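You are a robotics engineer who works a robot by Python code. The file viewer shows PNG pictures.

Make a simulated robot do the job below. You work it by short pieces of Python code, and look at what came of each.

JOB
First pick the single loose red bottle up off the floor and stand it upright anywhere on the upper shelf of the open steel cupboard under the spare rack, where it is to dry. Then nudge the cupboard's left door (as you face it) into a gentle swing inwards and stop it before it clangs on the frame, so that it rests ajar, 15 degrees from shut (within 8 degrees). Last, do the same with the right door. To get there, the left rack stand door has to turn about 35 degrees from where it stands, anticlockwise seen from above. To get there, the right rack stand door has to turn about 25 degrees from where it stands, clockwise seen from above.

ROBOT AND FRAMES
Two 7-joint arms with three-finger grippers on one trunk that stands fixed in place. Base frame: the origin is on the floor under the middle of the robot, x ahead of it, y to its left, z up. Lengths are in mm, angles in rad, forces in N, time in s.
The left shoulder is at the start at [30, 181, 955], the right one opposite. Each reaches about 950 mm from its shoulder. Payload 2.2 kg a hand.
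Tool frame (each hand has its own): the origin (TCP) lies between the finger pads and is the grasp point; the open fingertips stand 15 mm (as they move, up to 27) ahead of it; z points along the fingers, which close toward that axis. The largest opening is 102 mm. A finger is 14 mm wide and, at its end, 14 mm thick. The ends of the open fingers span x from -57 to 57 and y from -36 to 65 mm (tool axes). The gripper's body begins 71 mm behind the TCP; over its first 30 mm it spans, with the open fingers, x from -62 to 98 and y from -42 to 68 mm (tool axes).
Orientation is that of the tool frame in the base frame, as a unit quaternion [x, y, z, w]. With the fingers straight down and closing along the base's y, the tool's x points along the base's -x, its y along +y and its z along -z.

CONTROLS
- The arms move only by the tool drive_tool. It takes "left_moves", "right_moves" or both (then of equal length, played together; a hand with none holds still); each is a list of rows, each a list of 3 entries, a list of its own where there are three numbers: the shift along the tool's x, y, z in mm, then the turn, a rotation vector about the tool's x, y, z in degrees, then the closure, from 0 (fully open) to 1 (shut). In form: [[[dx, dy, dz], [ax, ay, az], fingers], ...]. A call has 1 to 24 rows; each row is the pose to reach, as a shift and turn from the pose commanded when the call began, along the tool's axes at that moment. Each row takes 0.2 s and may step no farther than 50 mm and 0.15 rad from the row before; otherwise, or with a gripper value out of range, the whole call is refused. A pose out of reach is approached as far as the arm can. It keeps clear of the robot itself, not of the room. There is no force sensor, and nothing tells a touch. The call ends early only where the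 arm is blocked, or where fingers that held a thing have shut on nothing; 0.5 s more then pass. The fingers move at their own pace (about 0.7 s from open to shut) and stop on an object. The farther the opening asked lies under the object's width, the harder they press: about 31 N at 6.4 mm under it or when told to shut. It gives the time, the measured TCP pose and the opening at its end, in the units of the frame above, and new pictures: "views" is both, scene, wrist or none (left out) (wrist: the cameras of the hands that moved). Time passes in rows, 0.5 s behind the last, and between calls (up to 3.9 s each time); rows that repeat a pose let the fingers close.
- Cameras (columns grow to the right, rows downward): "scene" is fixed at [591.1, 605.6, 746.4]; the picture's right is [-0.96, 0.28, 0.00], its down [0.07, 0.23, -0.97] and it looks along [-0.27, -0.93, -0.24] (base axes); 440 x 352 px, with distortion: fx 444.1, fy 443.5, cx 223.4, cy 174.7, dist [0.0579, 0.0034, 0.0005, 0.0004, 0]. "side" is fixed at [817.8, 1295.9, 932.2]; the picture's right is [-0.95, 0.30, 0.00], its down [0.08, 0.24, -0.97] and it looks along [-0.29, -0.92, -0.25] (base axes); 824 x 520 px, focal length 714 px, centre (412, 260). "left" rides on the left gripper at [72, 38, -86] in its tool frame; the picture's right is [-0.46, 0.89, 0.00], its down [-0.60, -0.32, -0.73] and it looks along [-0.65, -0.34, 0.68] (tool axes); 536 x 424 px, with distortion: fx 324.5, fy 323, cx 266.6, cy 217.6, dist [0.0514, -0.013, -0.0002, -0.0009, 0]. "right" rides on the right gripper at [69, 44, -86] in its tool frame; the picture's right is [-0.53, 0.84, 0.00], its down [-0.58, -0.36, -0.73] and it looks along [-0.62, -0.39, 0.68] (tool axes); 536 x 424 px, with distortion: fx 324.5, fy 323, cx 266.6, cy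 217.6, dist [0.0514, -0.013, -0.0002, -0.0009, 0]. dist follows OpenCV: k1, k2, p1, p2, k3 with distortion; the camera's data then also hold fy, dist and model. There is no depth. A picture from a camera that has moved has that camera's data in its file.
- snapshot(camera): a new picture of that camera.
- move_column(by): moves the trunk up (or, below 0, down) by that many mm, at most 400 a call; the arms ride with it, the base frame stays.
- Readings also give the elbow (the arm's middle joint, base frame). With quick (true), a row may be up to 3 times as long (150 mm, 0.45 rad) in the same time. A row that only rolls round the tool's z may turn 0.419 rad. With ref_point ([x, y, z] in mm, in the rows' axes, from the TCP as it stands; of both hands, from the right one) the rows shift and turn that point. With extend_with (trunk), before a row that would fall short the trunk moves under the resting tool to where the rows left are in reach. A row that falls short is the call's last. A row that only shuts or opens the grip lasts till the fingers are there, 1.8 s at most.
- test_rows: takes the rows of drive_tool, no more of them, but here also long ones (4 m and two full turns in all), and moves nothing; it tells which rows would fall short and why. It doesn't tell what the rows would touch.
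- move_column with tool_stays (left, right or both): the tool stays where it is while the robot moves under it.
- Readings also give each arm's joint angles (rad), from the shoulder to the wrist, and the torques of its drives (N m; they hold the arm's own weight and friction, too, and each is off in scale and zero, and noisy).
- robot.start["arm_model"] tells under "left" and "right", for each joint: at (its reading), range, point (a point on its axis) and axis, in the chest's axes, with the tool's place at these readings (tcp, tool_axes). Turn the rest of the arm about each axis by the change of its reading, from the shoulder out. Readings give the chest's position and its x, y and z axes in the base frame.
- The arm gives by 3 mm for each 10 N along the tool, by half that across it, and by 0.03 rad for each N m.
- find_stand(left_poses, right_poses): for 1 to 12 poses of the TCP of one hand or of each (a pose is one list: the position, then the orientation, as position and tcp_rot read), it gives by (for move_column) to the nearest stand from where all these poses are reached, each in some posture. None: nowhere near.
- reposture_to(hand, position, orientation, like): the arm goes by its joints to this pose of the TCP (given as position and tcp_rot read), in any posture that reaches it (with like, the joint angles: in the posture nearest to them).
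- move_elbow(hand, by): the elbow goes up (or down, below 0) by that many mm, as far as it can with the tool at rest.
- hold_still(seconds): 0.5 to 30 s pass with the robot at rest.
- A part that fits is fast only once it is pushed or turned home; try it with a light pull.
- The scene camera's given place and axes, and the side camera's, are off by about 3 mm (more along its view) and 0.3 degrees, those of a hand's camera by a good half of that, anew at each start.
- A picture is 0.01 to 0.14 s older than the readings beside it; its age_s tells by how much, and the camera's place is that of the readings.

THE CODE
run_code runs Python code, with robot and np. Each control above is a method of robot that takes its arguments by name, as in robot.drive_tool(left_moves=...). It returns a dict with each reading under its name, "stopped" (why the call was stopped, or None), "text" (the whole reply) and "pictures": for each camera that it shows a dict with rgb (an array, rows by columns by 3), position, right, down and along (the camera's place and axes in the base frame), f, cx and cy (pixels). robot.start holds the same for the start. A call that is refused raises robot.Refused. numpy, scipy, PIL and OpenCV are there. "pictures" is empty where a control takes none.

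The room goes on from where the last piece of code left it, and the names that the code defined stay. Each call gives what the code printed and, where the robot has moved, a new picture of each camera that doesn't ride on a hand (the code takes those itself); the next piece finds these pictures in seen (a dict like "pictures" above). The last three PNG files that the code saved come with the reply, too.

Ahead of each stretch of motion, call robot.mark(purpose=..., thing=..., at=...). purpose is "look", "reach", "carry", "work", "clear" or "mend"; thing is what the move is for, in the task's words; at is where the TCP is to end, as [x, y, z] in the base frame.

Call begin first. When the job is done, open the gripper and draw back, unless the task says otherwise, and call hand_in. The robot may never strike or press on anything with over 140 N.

Request:
begin()

```text
The code runs in /workdir/runs/start0.
time_s: 0.0
left_position: [545.3, -20.5, 762.0]
left_tcp_rot: [0.001, 1.0, 0.001, -0.001]
left_opening: 100.0
left_joint angles: [-0.372, 0.728, 0.26, 1.468, -0.433, 0.864, 0.684]
left_joint torques: [-7.27, -32.03, -18.48, -3.33, -0.12, -0.03, -0.16]
left_elbow: [311.6, 148.0, 1191.2]
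right_position: [405.4, -485.3, 763.6]
right_tcp_rot: [0.0, 1.0, 0.001, -0.001]
right_opening: 99.8
right_joint angles: [0.625, 0.243, 0.255, 1.745, -0.428, 0.733, -0.33]
right_joint torques: [-4.4, -26.19, -13.49, -7.46, 0.28, 0.12, 0.03]
right_elbow: [165.4, -386.9, 1227.7]
trunk travel left (down, up): [-39.0, 501.0]
chest position: [2.3, -1.8, 953.6]
chest axes: [[1.0, -0.0004, -0.003], [0.0004, 1.0, 0.0017], [0.003, -0.0017, 1.0]]
at 0 s; pictures: scene, side
```

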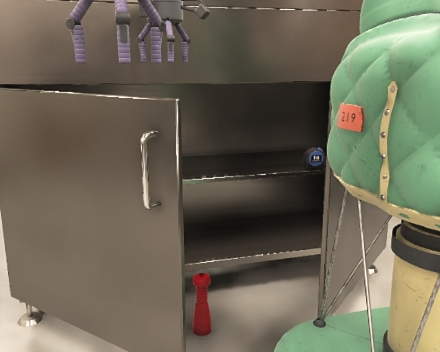

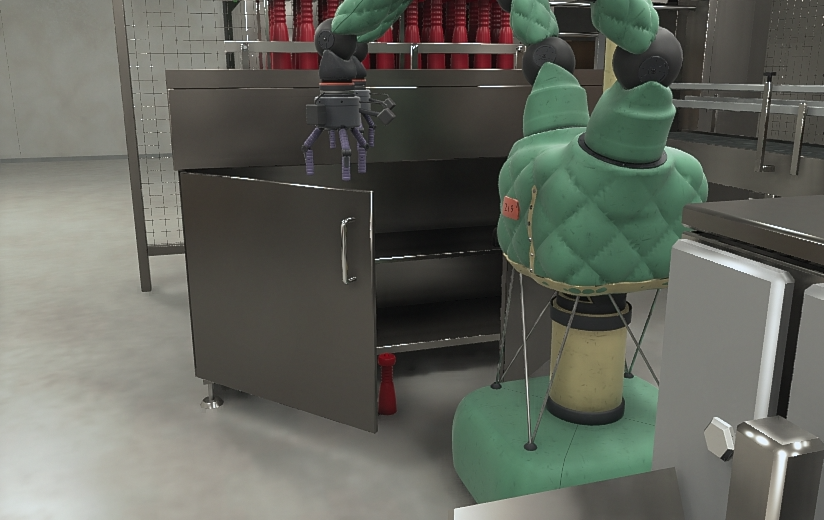

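```python
from PIL import Image
import cv2, json
print(robot.start.keys())
print(robot.start['arm_model'])
P0={}
for c in ['scene','side','left','right']:
    r=robot.snapshot(camera=c)
    p=r['pictures'][c]; P0[c]=p
    print(c,{k:v for k,v in p.items() if k!='rgb'})
def save(p,name,s=2,box=None):
    im=Image.fromarray(np.asarray(p['rgb']).astype(np.uint8))
    if box: im=im.crop(box)
    im=im.resize((int(im.width*s),int(im.height*s)),Image.BICUBIC); im.save(name)
save(P0['left'],'l.png');save(P0['right'],'r.png');save(P0['scene'],'s.png',3)
```

```text
dict_keys(['stopped', 'text', 'time_s', 'left_position', 'left_tcp_rot', 'left_opening', 'left_joint angles', 'left_joint torques', 'left_elbow', 'right_position', 'right_tcp_rot', 'right_opening', 'right_joint angles', 'right_joint torques', 'right_elbow', 'trunk travel left (down, up)', 'chest position', 'chest axes', 'pictures', 'arm_model'])
{'left': {'at': [-0.37245, 0.72728, 0.26023, 1.46835, -0.43354, 0.86394, 0.68504], 'range': [[-2.25147, 2.25147], [-1.46608, 2.05949], [-0.45379, 1.65806], [0.03491, 2.56563], [-2.86234, 2.86234], [-2.00713, 2.00713], [-3.00197, 3.00197]], 'point': [[27.6, 125.1, -156.1], [27.1, 182.8, 1.1], [142.6, 188.5, 148.4], [307.4, 152.5, 238.1], [400.1, 97.4, 193.1], [539.2, -16.1, 41.4], [539.6, -16.3, -28.6]], 'axis': [[-0.0028, 0.3445, 0.9388], [0.3649, 0.8744, -0.3197], [0.3649, 0.8744, -0.3197], [0.3649, 0.8744, -0.3197], [-0.5918, 0.4829, 0.6454], [0.6331, 0.7741, 0.0013], [-0.0049, 0.0023, 1.0]], 'slides': [False, False, False, False, False, False, False], 'tcp': [540.3, -16.6, -187.1], 'tool_axes': [[-1.0, 0.0005, -0.0049], [0.0005, 1.0, -0.0023], [0.0049, -0.0023, -1.0]]}, 'right': {'at': [0.62553, 0.2433, 0.25534, 1.74463, -0.42743, 0.73234, -0.32917], 'range': [[-2.25147, 2.25147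], [-1.46608, 2.05949], [-0.45379, 1.65806], [0.03491, 2.56563], [-2.86234, 2.86234], [-2.00713, 2.00713], [-3.00197, 3.00197]], 'point': [[27.6, -122.5, -155.7], [27.1, -179.7, 1.7], [63.2, -266.5, 163.6], [162.5, -384.1, 276.8], [252.0, -431.4, 218.2], [401.6, -482.6, 44.3], [401.9, -482.7, -25.7]], 'axis': [[0.0028, 0.3413, -0.9399], [0.5848, 0.7619, 0.2785], [0.5848, 0.7619, 0.2785], [0.5848, 0.7619, 0.2785], [0.6364, -0.2179, -0.74], [0.3236, 0.9462, -0.0004], [0.005, -0.0022, -1.0]], 'slides': [False, False, False, False, False, False, False], 'tcp': [402.7, -483.1, -184.2], 'tool_axes': [[-1.0, 0.0004, -0.005], [0.0004, 1.0, -0.0022], [0.005, -0.0022, -1.0]]}}
scene {'position': array([591.1, 605.6, 746.4]), 'right': array([-0.9592,  0.2829,  0.    ]), 'down': array([ 0.0679,  0.2303, -0.9707]), 'along': array([-0.2746, -0.9311, -0.2401]), 'f': 444.1, 'cx': 223.4, 'cy': 174.7, 'fy': 443.5, 'dist': array([0.0579, 0.0034, 0.0005, 0.0004, 0.    ]), 'model': 'radial', 'age_s': 0.042}
side {'position': array([ 817.8, 1295.9,  932.2]), 'right': array([-0.9533,  0.302 ,  0.    ]), 'down': array([ 0.0752,  0.2374, -0.9685]), 'along': array([-0.2924, -0.9233, -0.249 ]), 'f': 714.3, 'cx': 412.0, 'cy': 260.0, 'age_s': 0.034}
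left {'position': array([472.7,  18.2, 847.6]), 'right': array([0.4661, 0.8847, 0.0018]), 'down': array([ 0.6035, -0.3195,  0.7305]), 'along': array([ 0.6468, -0.3395, -0.6829]), 'f': 324.5, 'cx': 266.6, 'cy': 217.6, 'fy': 323.0, 'dist': array([ 0.0514, -0.013 , -0.0002, -0.0009,  0.    ]), 'model': 'radial', 'age_s': 0.029}
right {'position': array([ 338.2, -442.1,  851.8]), 'right': array([ 5.348e-01,  8.450e-01, -1.000e-04]), 'down': array([ 0.5771, -0.3652,  0.7305]), 'along': array([ 0.6173, -0.3906, -0.683 ]), 'f': 324.5, 'cx': 266.6, 'cy': 217.6, 'fy': 323.0, 'dist': array([ 0.0514, -0.013 , -0.0002, -0.0009,  0.    ]), 'model': 'radial', 'age_s': 0.025}
at 0 s; pictures: l.png, r.png, s.png
```

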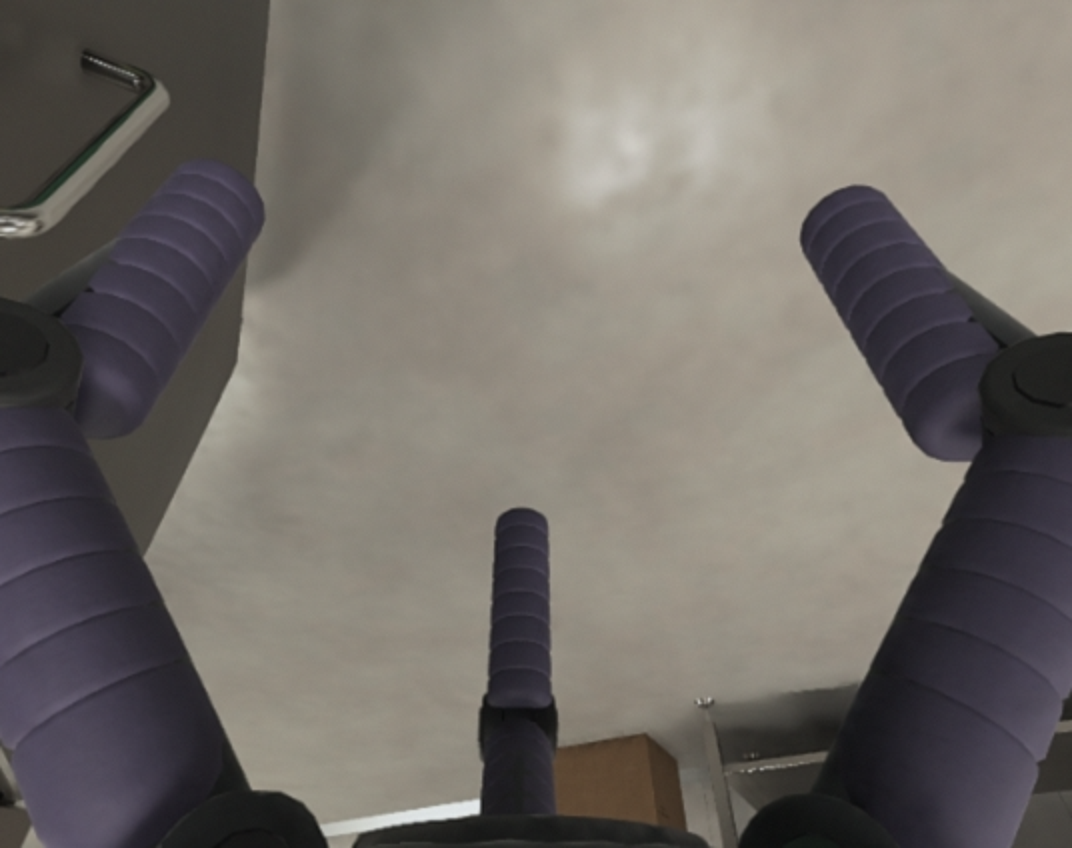

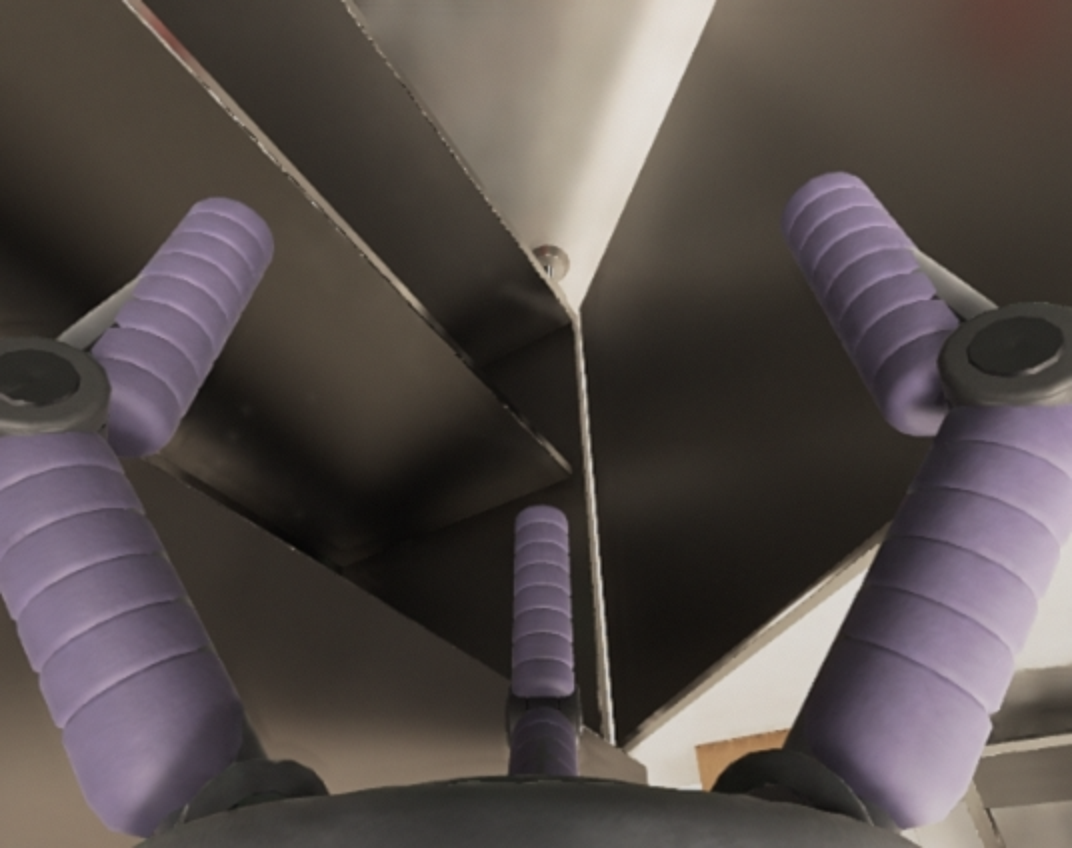

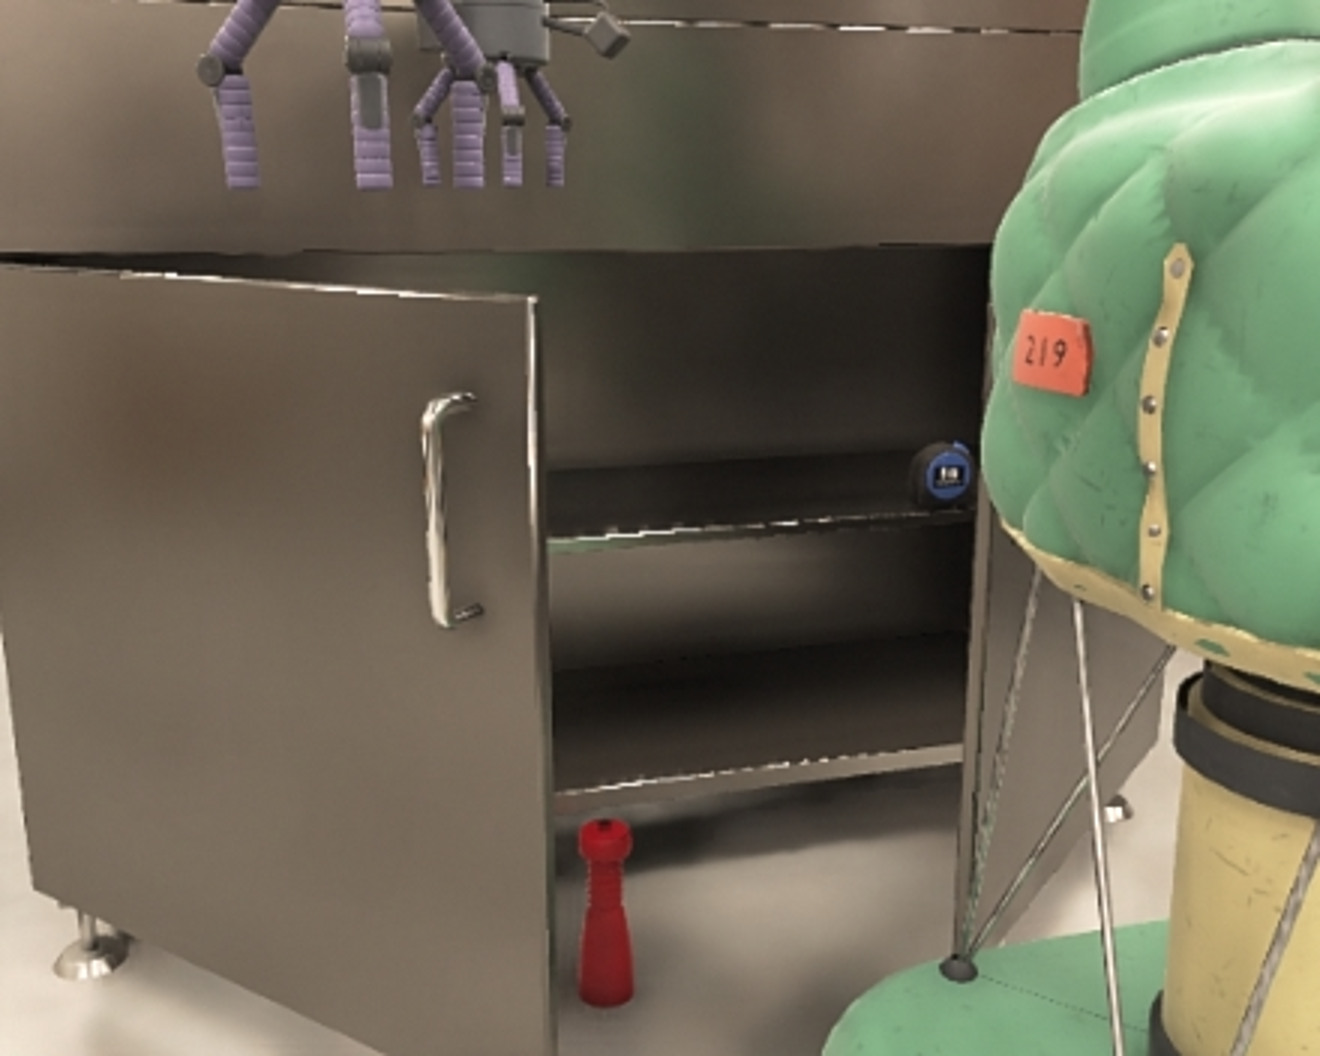

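```python
save(P0['side'],'a.png',3,(100,40,540,460))
save(P0['side'],'b.png',3,(420,150,760,520))
save(P0['side'],'c.png',2)
```

```text
at 0 s; pictures: a.png, b.png, c.png
```

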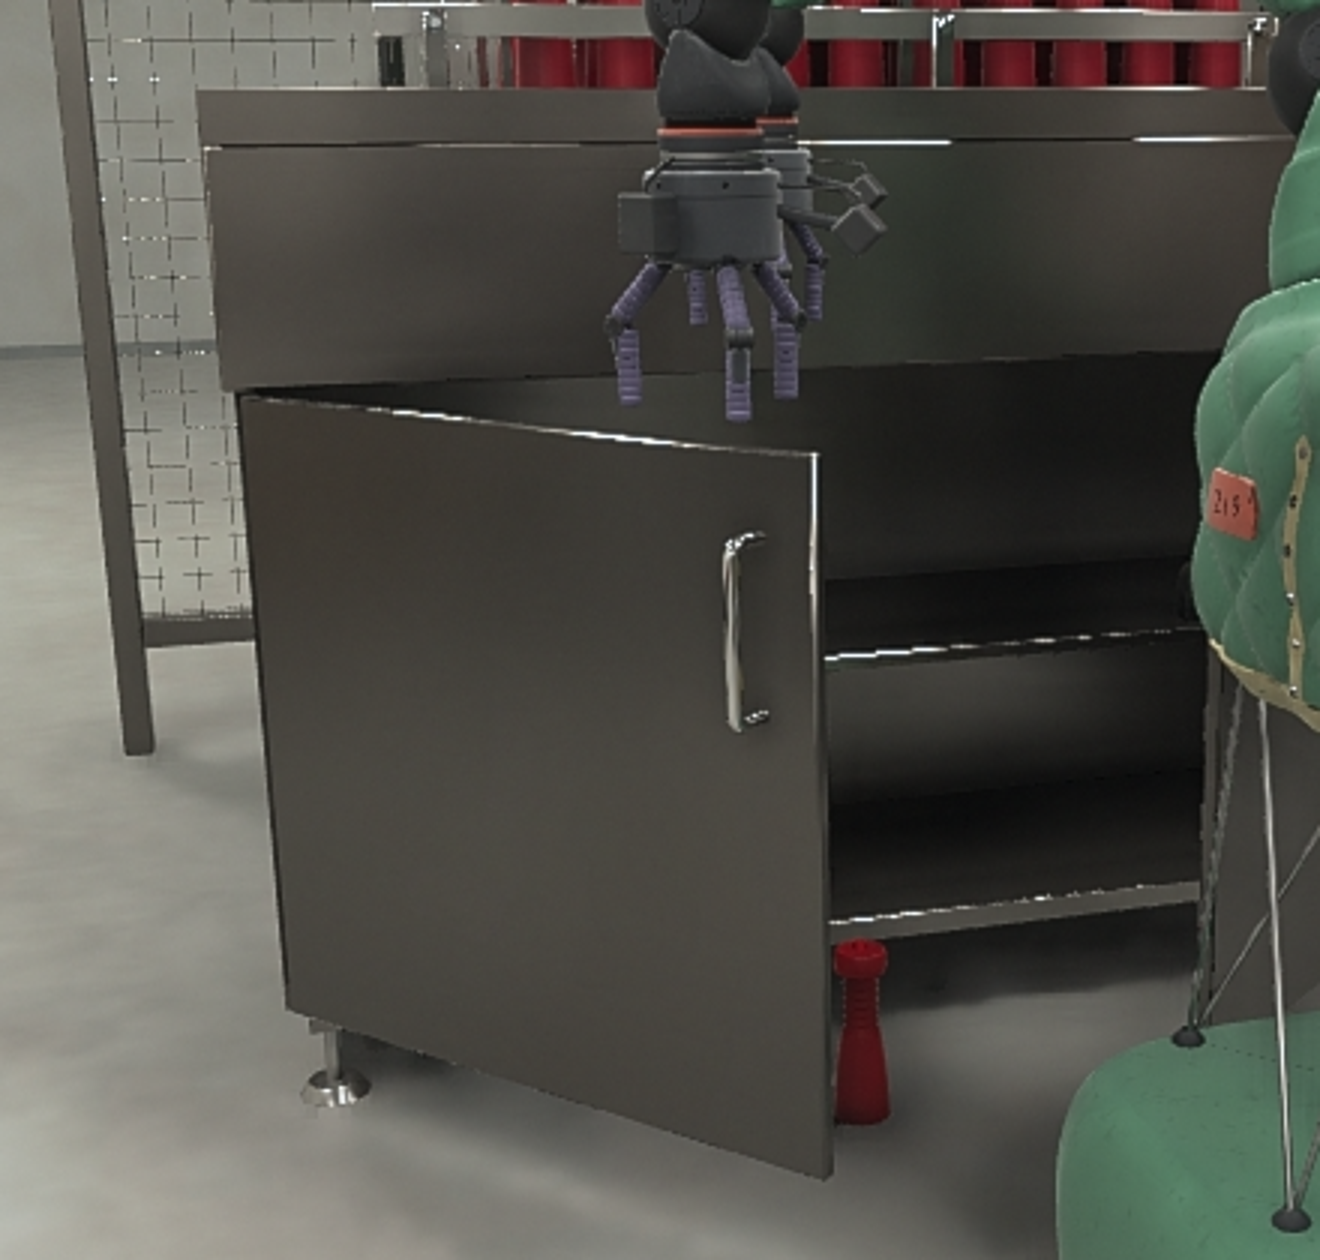

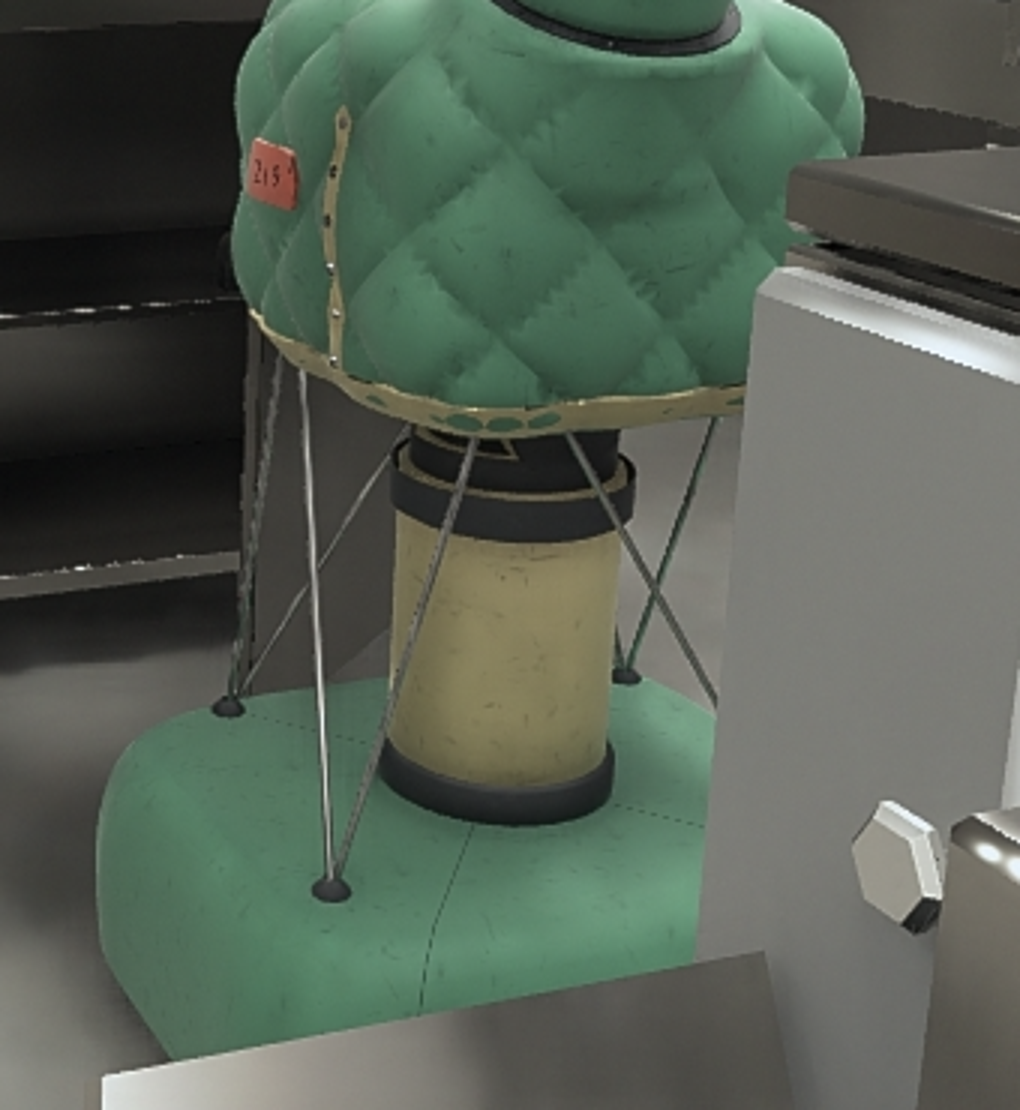

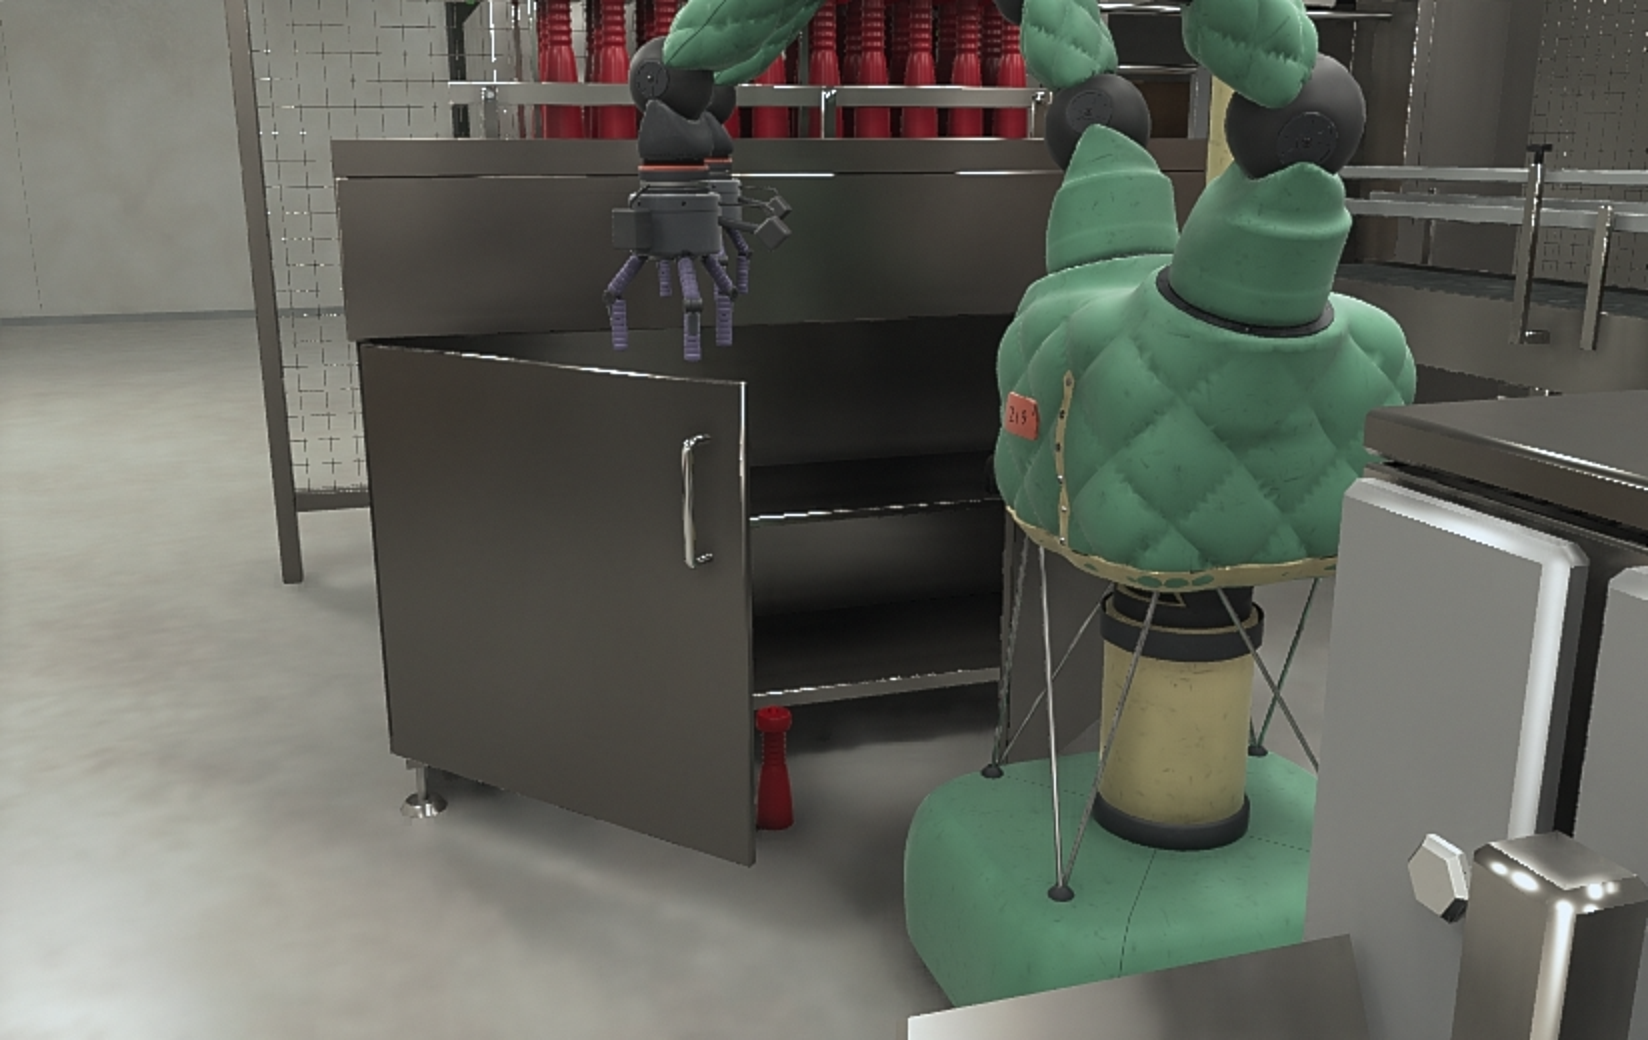

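```python
from scipy.spatial.transform import Rotation as Rot
from scipy.optimize import least_squares
np.set_printoptions(precision=1,suppress=True)
def KD(p):
    K=np.array([[p['f'],0,p['cx']],[0,p.get('fy',p['f']),p['cy']],[0,0,1.]])
    return K,np.array(p.get('dist',np.zeros(5)),float)
def Rm(p):
    M=np.array([p['right'],p['down'],p['along']],float)
    U,_,V=np.linalg.svd(M); return U@V
def ray(p,u,v):
    K,D=KD(p)
    x=cv2.undistortPoints(np.array([[[u,v]]],float),K,D)[0,0]
    d=Rm(p).T@np.array([x[0],x[1],1.]); return np.array(p['position'],float),d/np.linalg.norm(d)
def proj(p,X):
    K,D=KD(p); X=np.atleast_2d(np.array(X,float))
    c=(X-p['position'])@Rm(p).T
    uv,_=cv2.projectPoints(c,np.zeros(3),np.zeros(3),K,D); return uv[:,0,:]
def hit(p,u,v,ax,val):
    o,d=ray(p,u,v); return o+d*(val-o[ax])/d[ax]
def tri(*obs):
    A=np.zeros((3,3));b=np.zeros(3);rs=[ray(*o) for o in obs]
    for o,d in rs:
        M=np.eye(3)-np.outer(d,d);A+=M;b+=M@o
    X=np.linalg.solve(A,b)
    return X,[round(float(np.linalg.norm(np.cross(X-o,d))),1) for o,d in rs]
S,D_,L,R=P0['scene'],P0['side'],P0['left'],P0['right']
sd=lambda u,v:(D_,100+u/3-.33,40+v/3-.33)
sc=lambda u,v:(S,u/3-.33,v/3-.33)
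lf=lambda u,v:(L,u/2-.25,v/2-.25)
rt=lambda u,v:(R,u/2-.25,v/2-.25)
print('door top free',tri(sd(815,454),sc(533,298)))
print('handle top end',tri(sd(762,538),sc(472,399)))
print('handle bot end',tri(sd(765,716),sc(478,610),lf(85,60)))
print('bottle top',tri(sd(860,943),sc(604,823)))
print('bottle base', hit(*sd(862,1117),2,0),hit(*sc(607,997),2,0))
print('foot',hit(*sd(335,1093),2,0),hit(*sc(90,965),2,0),tri(sd(335,1093),sc(90,965)))
print('hinge bottom',tri(sd(287,1008),sc(34,886)))
print('foot2',hit(*sc(1112,815),2,0),hit(*rt(550,262),2,0))
```

```text
door top free (array([ 435.7, -213.2,  686.9]), [2.9, 2.9])
handle top end (array([ 477.6, -204.3,  628.1]), [2.7, 2.7])
handle bot end (array([ 472.9, -230. ,  485.6]), [3.3, 4.5, 1.6])
bottle top (array([ 338.4, -455.1,  203.2]), [2.2, 2.2])
bottle base [ 319.9 -513.4    0. ] [ 328.3 -502.4    0. ]
foot [ 797.9 -719.     0. ] [ 804.7 -707.9    0. ] (array([ 798.2, -667. ,   23.7]), [0.4, 0.4])
hinge bottom (array([ 835.2, -650.8,  122.2]), [0.9, 0.9])
foot2 [-362.3 -703.9    0. ] [ 799.7 -705.4    0. ]
at 0 s; pictures: none, as the robot has not moved
```

```python
def xline(*obs):
    A=[];b=[]
    for o in obs:
        c,d=ray(*o); n=np.array([d[2],-d[1]]);n/=np.linalg.norm(n);A.append(n);b.append(n@c[1:])
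    A=np.array(A);b=np.array(b);s=np.linalg.lstsq(A,b,rcond=None)[0];return s,A@s-b
print('upper shelf',xline(rt(130,0),rt(300,180),rt(570,470),sc(560,541),sc(720,530),sc(960,513),sd(840,657),sd(1190,629)))
print('lower shelf',xline(rt(345,0),rt(450,148),rt(560,293),sc(560,795),sc(950,746),sd(840,921),sd(1190,882)))
print('fascia bottom',xline(rt(160,460),rt(340,570),rt(505,678),sc(400,251),sc(950,243),sd(400,383),sd(1200,352)))
print('hinge top', tri(rt(618,748),sd(240,396)))
print('hinge bottom', tri(rt(578,315),sd(287,1008),sc(34,886)))
print('fascia corner', tri(rt(645,765),sd(222,390)))
save(P0['scene'],'a.png',10,(170,260,240,345))
save(P0['side'],'b.png',10,(355,340,425,425))
im=np.clip((P0['scene']['rgb']/255.)**0.55*255,0,255)
save({'rgb':im},'c.png',4,(170,60,440,352))
```

```text
upper shelf (array([-695.6,  404.1]), array([-1.3,  0.1,  1.2,  1.7,  2.3,  2.7, -2.8, -3.8]))
lower shelf (array([-681.7,  130.8]), array([-1.7, -2.4,  3.6,  2.8,  2.3, -3. , -1.8]))
fascia bottom (array([-649.7,  698.7]), array([ 0.9,  0.9, -1.4,  2. ,  0.4, -0.4, -2.3]))
hinge top (array([ 832.2, -676.5,  685.2]), [4.6, 4.6])
hinge bottom (array([ 837.5, -683.1,  107. ]), [2.3, 3.0, 3.9])
fascia corner (array([ 847. , -661.8,  694.2]), [3.0, 3.0])
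at 0 s; pictures: a.png, b.png, c.png
```

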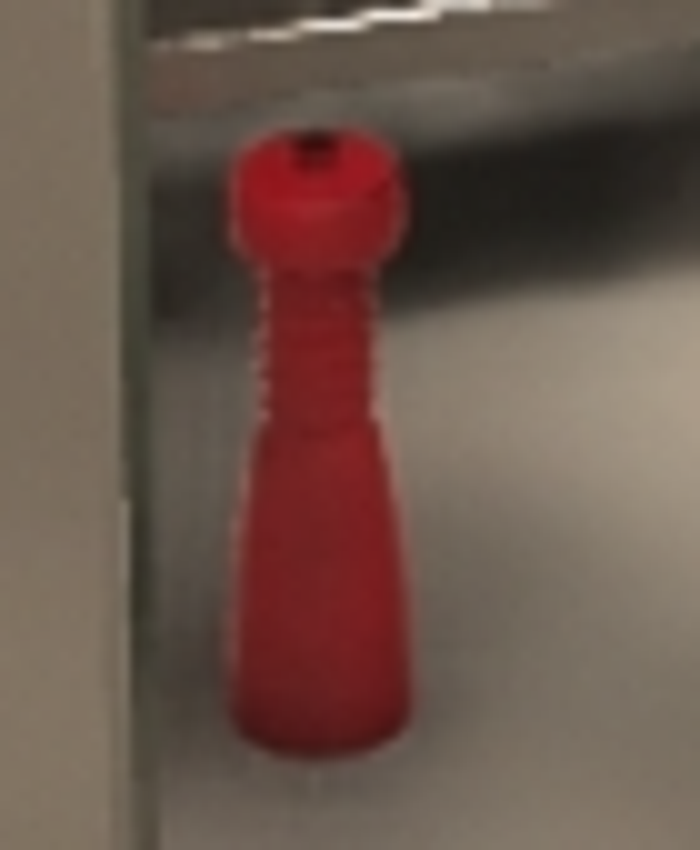

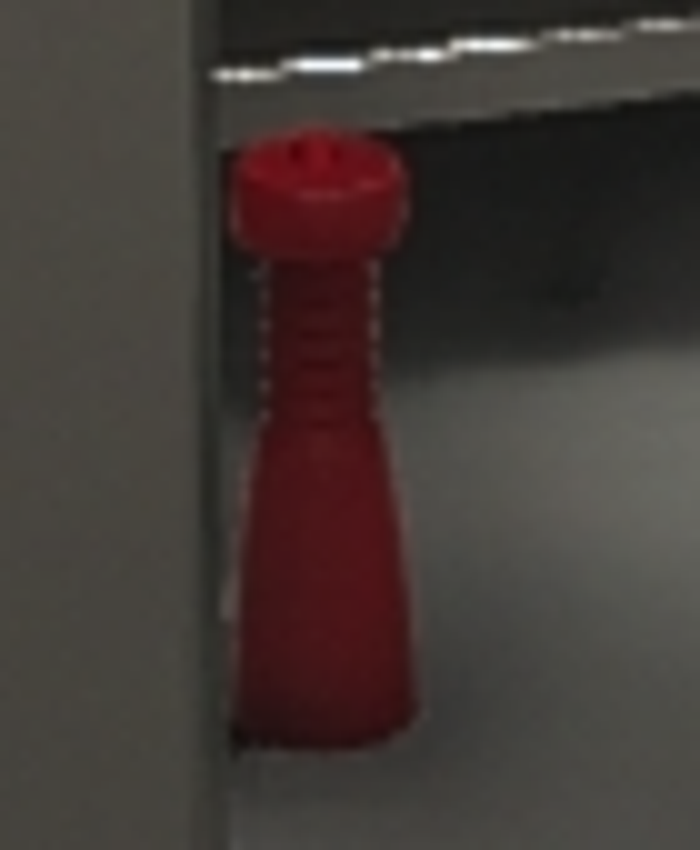

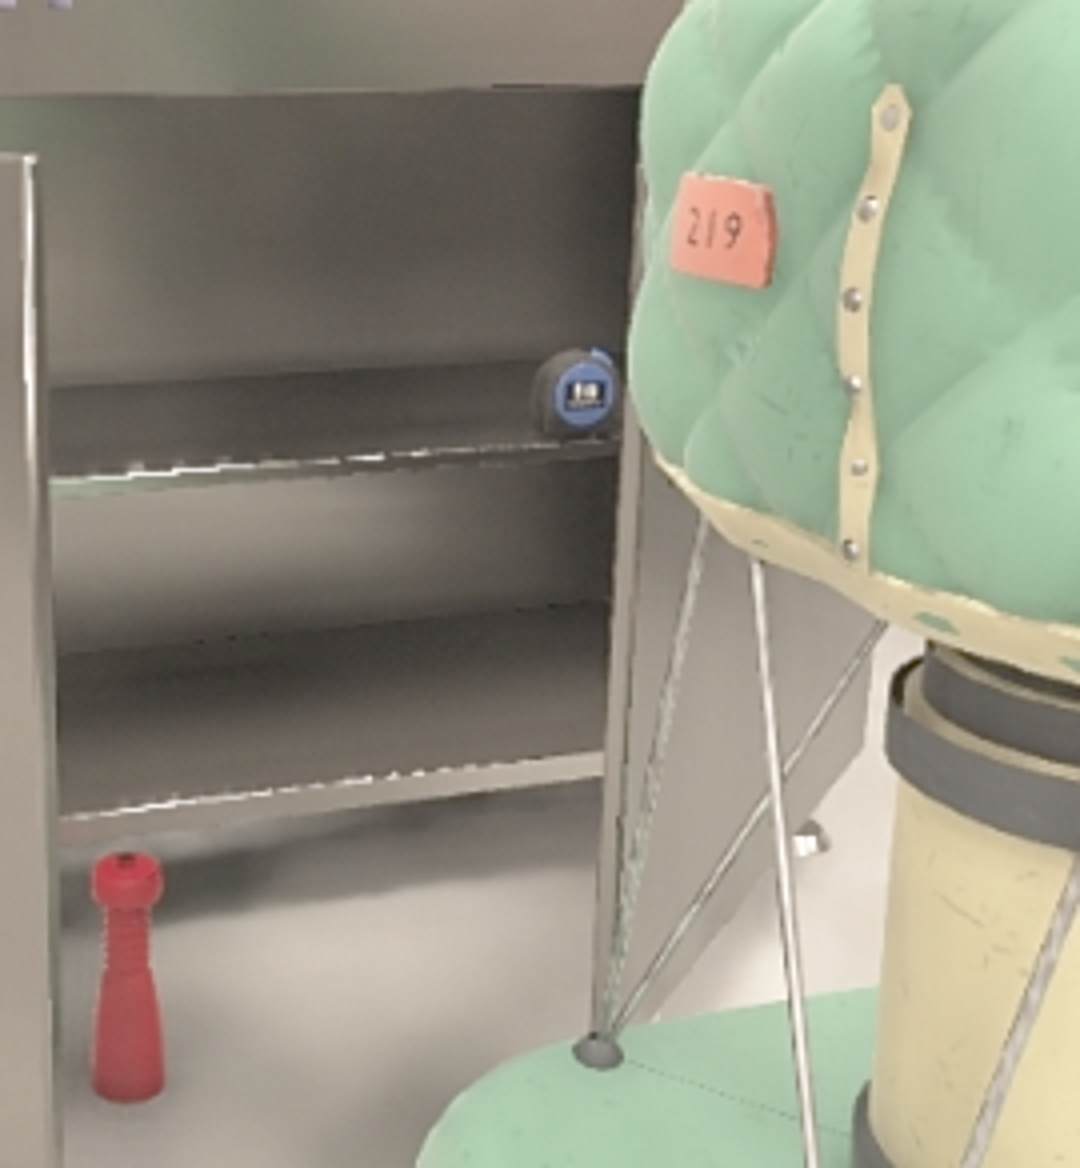

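```python
st=robot.start
def T(st,h): return np.array(st[h+'_position'],float),Rot.from_quat(st[h+'_tcp_rot']).as_matrix()
tips=np.array([[-50,-29,15],[0,58,15],[50,-29,15.]])
for h in ['left','right']:
    p,M=T(st,h); X=p+tips@M.T
    print(h,X,'\n',(proj(S,X)+.33)*3,'\n',(proj(D_,X)-[100,40]+.33)*3,'\n',(proj(P0[h],X)+.25)*2)
save(P0['scene'],'a.png',8,(55,0,215,110))
save(P0['side'],'b.png',10,(290,90,410,200))
```

```text
left [[595.2 -49.6 746.8]
 [545.4  37.5 747.1]
 [495.2 -49.4 747. ]] 
 [[253.4 192.2]
 [382.  192.3]
 [474.9 193.2]] 
 [[629.7 413. ]
 [736.8 428.1]
 [784.  406.4]] 
 [[522.2 518.8]
 [840.2 221.1]
 [225.9 198.7]]
right [[ 455.4 -514.3  748.4]
 [ 405.4 -427.3  748.7]
 [ 355.4 -514.3  748.6]] 
 [[439.8 191.8]
 [520.5 191.6]
 [561.7 192. ]] 
 [[700.6 333. ]
 [781.9 341. ]
 [814.6 329.3]] 
 [[540.1 505.5]
 [834.8 176. ]
 [220.4 200.5]]
at 0 s; pictures: a.png, b.png
```

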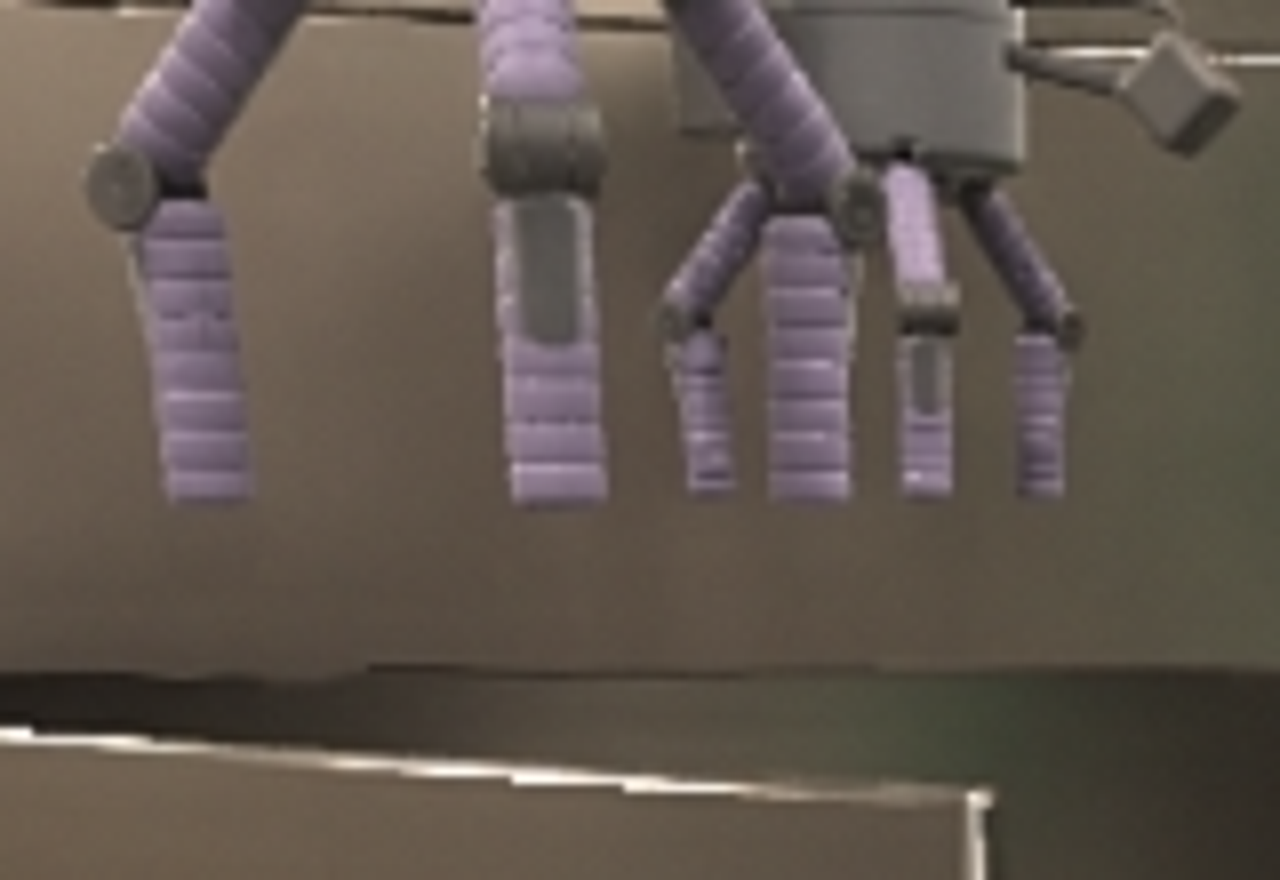

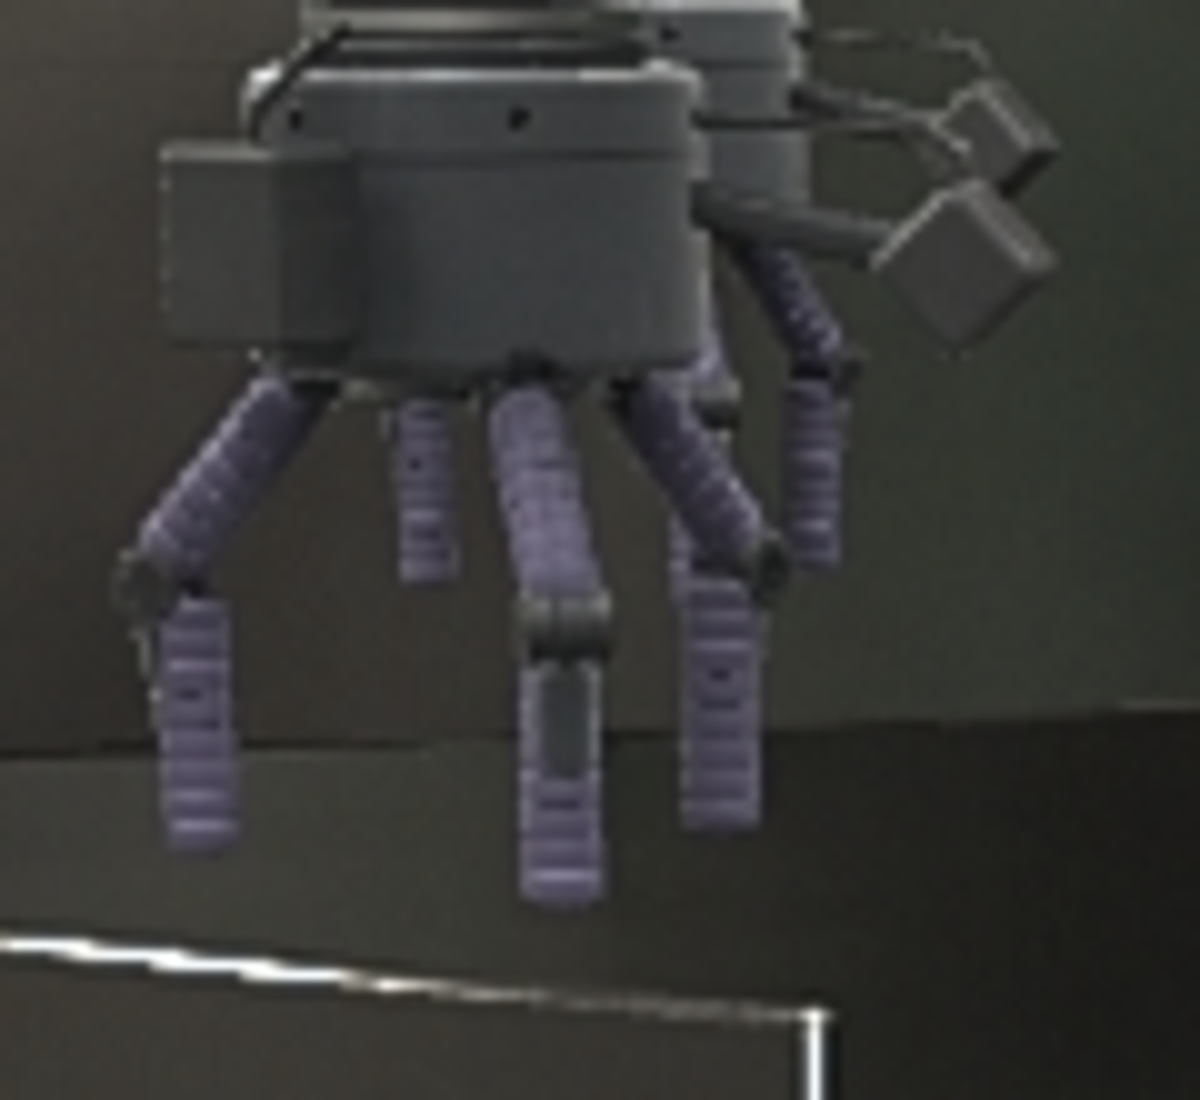

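```python
def adj(p,d):
    q=dict(p); M=Rm(p)@Rot.from_rotvec(np.radians(d[3:])).as_matrix().T
    q['position']=np.array(p['position'])+d[:3]; q['right'],q['down'],q['along']=M; return q
z=lambda x0,y0,s:(lambda u,v:np.array([x0+u/s-.5,y0+v/s-.5]))
s8,d10,s3,d3,w2=z(55,0,8),z(290,90,10),z(0,0,3),z(100,40,3),z(0,0,2)
sb,db,s4=z(170,260,10),z(355,340,10),z(170,60,4)
pl,Ml=T(st,'left');pr,Mr=T(st,'right');TL=pl+tips@Ml.T;TR=pr+tips@Mr.T
names=dict(xf=800,xf2=-362,yf=-705,xh=835,yh=-672,zt=688,zb=110,W=615,aL=50,t=18,bx=325,by=-505,bh=180,yu=-695,zu=404,yl=-682,zl=130,yfa=-655,zfa=698,hs=560,hz1=625,hz0=485,xh2=-400,aR=40)
def unpack(x):
    m=dict(zip(names,x[24:])); return [adj(p,x[6*i:6*i+6]) for i,p in enumerate([S,D_,L,R])],m
def lres(c,uv,A,B):
    o,d=ray(c,*uv);n=np.cross(np.array(A)-o,np.array(B)-o);n/=np.linalg.norm(n);return [c['f']*(n@d)]
def dl(m,s,o,zz): # left door: s along from hinge, o outward from the outer face
    a=np.radians(m['aL']);return np.array([m['xh']-s*np.cos(a)+o*np.sin(a),m['yh']+s*np.sin(a)+o*np.cos(a),zz])
def dr(m,s,o,zz):
    a=np.radians(m['aR']);return np.array([m['xh2']+s*np.cos(a)-o*np.sin(a),m['yh']+s*np.sin(a)+o*np.cos(a),zz])
def res(x,show=False):
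    (s,d,l,r),m=unpack(x);out=[]
    def pt(c,uv,X,w=1,n=''):
        e=(proj(c,X)[0]-uv);out.extend(e/w)
        if show:print(n,e)
    def ln(c,uv,A,B,w=.7,n=''):
        e=lres(c,uv,A,B);out.append(e[0]/w)
        if show:print(n,np.array(e))
    for uv,X in zip([(210,502),(560,504),(811,502),(710,493),(927,494),(1041,494)],[*TL,*TR]):pt(s,s8(*uv),X,1.2,'tipS')
    for uv,X in zip([(203,848),(563,900),(721,826),(430,579),(811,565)],[*TL,TR[0],TR[2]]):pt(d,d10(*uv),X,1.2,'tipD')
    F=[m['xf'],m['yf'],0];pt(s,s3(90,965),F,1,'foot');pt(d,d3(335,1093),F,1,'foot');pt(r,w2(550,262),F,1,'foot')
    pt(s,s3(1108,815),[m['xf2'],m['yf'],0],1.5,'foot2')
    W,t=m['W'],m['t']
    pt(s,s8(977,798),dl(m,W,0,m['zt']),.6,'free top');pt(d,d10(815,1017),dl(m,W,0,m['zt']),.6,'free top')
    pt(d,d3(826,1180),dl(m,W,0,m['zb']),.6,'free bot')
    pt(d,d3(287,1008),dl(m,0,0,m['zb']),.7,'h bot');pt(s,s3(34,887),dl(m,0,0,m['zb']),.7,'h bot');pt(d,d3(243,397),dl(m,0,0,m['zt']),1,'h top')
    pt(r,w2(582,310),dl(m,0,-t,m['zb']),2,'h bot R');pt(r,w2(618,747),dl(m,0,-t,m['zt']),2,'h top R')
    ln(r,w2(717,0),dl(m,0,-t,m['zb']),dl(m,W,-t,m['zb']),n='botedge R');ln(r,w2(888,523),dl(m,0,-t,m['zt']),dl(m,W,-t,m['zt']),n='top R')
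    ln(r,w2(880,548),dl(m,0,0,m['zt']),dl(m,W,0,m['zt']),n='top R out')
    ln(l,w2(270,0),dl(m,0,0,m['zb']),dl(m,W,0,m['zb']),n='botedge L');pt(l,w2(238,362),dl(m,0,0,m['zb']),1,'h bot L');ln(l,w2(146,552),dl(m,0,0,0),dl(m,0,0,600),n='hinge L')
    for c,uv in [(d,d3(765,716)),(s,s3(478,610)),(l,w2(85,60))]:pt(c,uv,dl(m,m['hs'],0,m['hz0']),1,'hand0')
    for c,uv in [(d,d3(762,538)),(s,s3(472,399))]:pt(c,uv,dl(m,m['hs'],0,m['hz1']),1,'hand1')
    pt(s,sb(321,712),[m['bx'],m['by'],0],.7,'bb');pt(d,db(322,713),[m['bx'],m['by'],0],.7,'bb')
    pt(s,sb(316,166),[m['bx'],m['by'],m['bh']],.5,'bt');pt(d,db(319,163),[m['bx'],m['by'],m['bh']],.5,'bt')
    for k,obs in [('u',[(r,w2(130,0)),(r,w2(300,180)),(r,w2(570,470)),(s,s3(560,541)),(s,s3(720,530)),(s,s3(960,513)),(d,d3(840,657)),(d,d3(1190,629))]),('l',[(r,w2(345,0)),(r,w2(450,148)),(r,w2(560,293)),(s,s3(560,795)),(s,s3(950,746)),(d,d3(840,921)),(d,d3(1190,882))]),('fa',[(r,w2(160,460)),(r,w2(340,570)),(r,w2(505,678)),(s,s3(400,251)),(s,s3(950,243)),(d,d3(400,383)),(d,d3(1200,352))])]:
        for c,uv in obs: ln(c,uv,[0,m['y'+k],m['z'+k]],[500,m['y'+k],m['z'+k]],1,k)
    ln(s,s4(604,750),dr(m,W,-t,0),dr(m,W,-t,600),n='rdoor');ln(s,s4(621,750),dr(m,W,0,0),dr(m,W,0,600),1.5,n='rdoor')
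    pt(s,s4(864,748),dr(m,0,0,m['zb']),1.5,'rhinge');ln(s,s4(660,1012),dr(m,0,0,m['zb']),dr(m,W,0,m['zb']),1.5,n='rbot')
    out.append((m['xh']-m['xf']+m['xh2']-m['xf2'])/3)
    out.extend(x[:24]/np.array([3,4,3,.3,.3,.3]*2+[2,2,2,.2,.2,.2]*2))
    return np.array(out)
x0=np.r_[np.zeros(24),list(names.values())]
sol=least_squares(res,x0,loss='soft_l1');res(sol.x,True)
cams,m=unpack(sol.x);sig=np.sqrt(np.diag(np.linalg.inv(sol.jac.T@sol.jac)))
print(np.round(sol.x[:24].reshape(4,6),2).tolist());print({k:(round(v,1),round(e,1)) for (k,v),e in zip(m.items(),sig[24:])})
CS,CD=sol.x[:6],sol.x[6:12]
print(dl(m,m['W'],0,0),dr(m,m['W'],0,0))
```

```text
tipS [ 0.3 -0.5]
tipS [-0.5 -0.6]
tipS [-0.5  0. ]
tipS [0.8 0.7]
tipS [0.7 0.5]
tipS [0.3 0.7]
tipD [-0.1 -0.1]
tipD [-0.3 -0.3]
tipD [-0.4 -0.2]
tipD [0.6 0.2]
tipD [0.6 0.3]
foot [-0.2 -0.5]
foot [ 0.1 -0.4]
foot [ 0.4 -0.4]
foot2 [-0.  -1.1]
free top [0.1 0.1]
free top [0.2 0.5]
free bot [-0.2 -0.2]
h bot [1.3 0.3]
h bot [-0.   0.4]
h top [-0.8 -0.3]
h bot R [-1.2 -1. ]
h top R [-1.  -0.2]
botedge R [0.2]
top R [-0.2]
top R out [-0.2]
botedge L [-0.1]
h bot L [-0.2  0.9]
hinge L [0.2]
hand0 [-0.3  0.4]
hand0 [ 0.3 -0.3]
hand0 [-0.2 -0.2]
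hand1 [-0.6 -0.2]
hand1 [-0.2  0.2]
bb [ 0.  -0.2]
bb [0.1 0.2]
bt [-0.   0.2]
bt [-0.1 -0.2]
u [0.6]
u [-0.2]
u [-0.5]
u [0.]
u [-0.2]
u [-0.3]
u [0.1]
u [0.3]
l [0.3]
l [0.6]
l [-1.6]
l [-0.2]
l [-0.2]
l [0.4]
l [-0.1]
fa [-0.4]
fa [-0.3]
fa [1.7]
fa [0.1]
fa [0.7]
fa [-0.6]
fa [-0.2]
rdoor [-0.2]
rdoor [0.]
rhinge [-0.4 -0.6]
rbot [-1.6]
[[-1.75, -1.77, -0.11, 0.21, 0.04, -0.18], [1.33, -1.62, -0.94, 0.21, -0.05, -0.05], [-0.46, -0.15, 0.72, -0.13, -0.06, 0.03], [0.18, 1.01, 2.46, 0.09, 0.04, -0.07]]
{'xf': (np.float64(798.5), np.float64(2.4)), 'xf2': (np.float64(-363.6), np.float64(6.0)), 'yf': (np.float64(-702.7), np.float64(4.0)), 'xh': (np.float64(832.9), np.float64(2.3)), 'yh': (np.float64(-668.3), np.float64(3.9)), 'zt': (np.float64(682.8), np.float64(1.1)), 'zb': (np.float64(106.2), np.float64(2.2)), 'W': (np.float64(614.5), np.float64(3.5)), 'aL': (np.float64(50.0), np.float64(0.2)), 't': (np.float64(9.9), np.float64(1.6)), 'bx': (np.float64(323.4), np.float64(1.9)), 'by': (np.float64(-502.0), np.float64(4.1)), 'bh': (np.float64(169.0), np.float64(1.7)), 'yu': (np.float64(-699.4), np.float64(3.6)), 'zu': (np.float64(397.1), np.float64(2.5)), 'yl': (np.float64(-684.2), np.float64(4.2)), 'zl': (np.float64(122.7), np.float64(3.3)), 'yfa': (np.float64(-659.4), np.float64(4.6)), 'zfa': (np.float64(691.9), np.float64(2.3)), 'hs': (np.float64(563.5), np.float64(3.5)), 'hz1': (np.float64(617.9), np.float64(1.7)), 'hz0': (np.float64(478.8), np.float64(2.1)), 'xh2': (np.float64(-398.0), np.float64(6.2)), 'aR': (np.float64(39.8), np.float64(0.5))}
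[ 438.  -197.6    0. ] [  74.4 -275.4    0. ]
at 0 s; pictures: none, as the robot has not moved
```

```python
AM=st['arm_model']
def fk(h,q,chest=None,cax=None):
    a=AM[h];P=np.array(a['point'],float);A=np.array(a['axis'],float);A/=np.linalg.norm(A,axis=1)[:,None]
    M=np.eye(3);t=np.zeros(3);pts=[]
    for i in range(7):
        pts.append(M@P[i]+t)
        Ri=Rot.from_rotvec(A[i]*(q[i]-a['at'][i])).as_matrix()
        t=t+M@(P[i]-Ri@P[i]);M=M@Ri
    pts.append(M@np.array(a['tcp'])+t);Rt=M@np.array(a['tool_axes']).T
    c=np.array(st['chest position'] if chest is None else chest);C=np.array(st['chest axes'] if cax is None else cax).T
    return np.array(pts)@C.T+c,C@Rt
print(fk('right',st['right_joint angles'])[0])
def ori(az,th,up):
    "fingers point to azimuth az, th from straight down; the tool direction at angle 'up' (from x toward y) is on the upper side"
    az,th,up=np.radians([az,th,up]);hd=np.array([np.cos(az),np.sin(az),0]);Z=hd*np.sin(th)+np.array([0,0,-np.cos(th)]);U=hd*np.cos(th)+np.array([0,0,np.sin(th)]);V=np.cross(Z,U)
    X=U*np.cos(up)-V*np.sin(up);return np.array([X,np.cross(Z,X),Z]).T
B=np.array([m['bx'],m['by'],0])
def pose(p,M):return [float(v) for v in p]+[float(v) for v in Rot.from_matrix(M).as_quat()]
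r=robot.find_stand(right_poses=[pose(B+[0,0,158],ori(-60,50,210))]);print(r)
for zz,off in [(158,8),(122,0)]:
  for az in [-40,-50,-60,-70,-80,-90]:
    o=[]
    for th in [40,45,50,55,60,65,70]:
        M=ori(az,th,210);r=robot.find_stand(right_poses=[pose(B+[0,0,zz]-off*M[:,2],M)]);o.append(r.get('by'))
    print(zz,az,o)
```

```text
[[  29.4 -124.   797.6]
 [  29.3 -181.5  954.9]
 [  65.9 -268.6 1116.6]
 [ 165.4 -386.3 1229.4]
 [ 254.8 -433.5 1170.5]
 [ 403.9 -484.5  996.1]
 [ 404.  -484.5  926.1]
 [ 404.2 -484.6  767.6]]
{'stopped': None, 'text': 'by: None', 'by': None, 'pictures': {}}
158 -40 [0.0, 0.0, None, None, None, None, None]
158 -50 [0.0, 0.0, None, None, None, None, None]
158 -60 [0.0, 0.0, None, None, None, None, None]
158 -70 [0.0, None, None, None, None, None, None]
158 -80 [None, None, None, None, None, None, None]
158 -90 [None, None, None, None, None, None, None]
122 -40 [None, None, None, None, None, None, None]
122 -50 [None, None, None, None, None, None, None]
122 -60 [None, None, None, None, None, None, None]
122 -70 [None, None, None, None, None, None, None]
122 -80 [None, None, None, None, None, None, None]
122 -90 [None, None, None, None, None, None, None]
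at 0 s; pictures: scene, side
```

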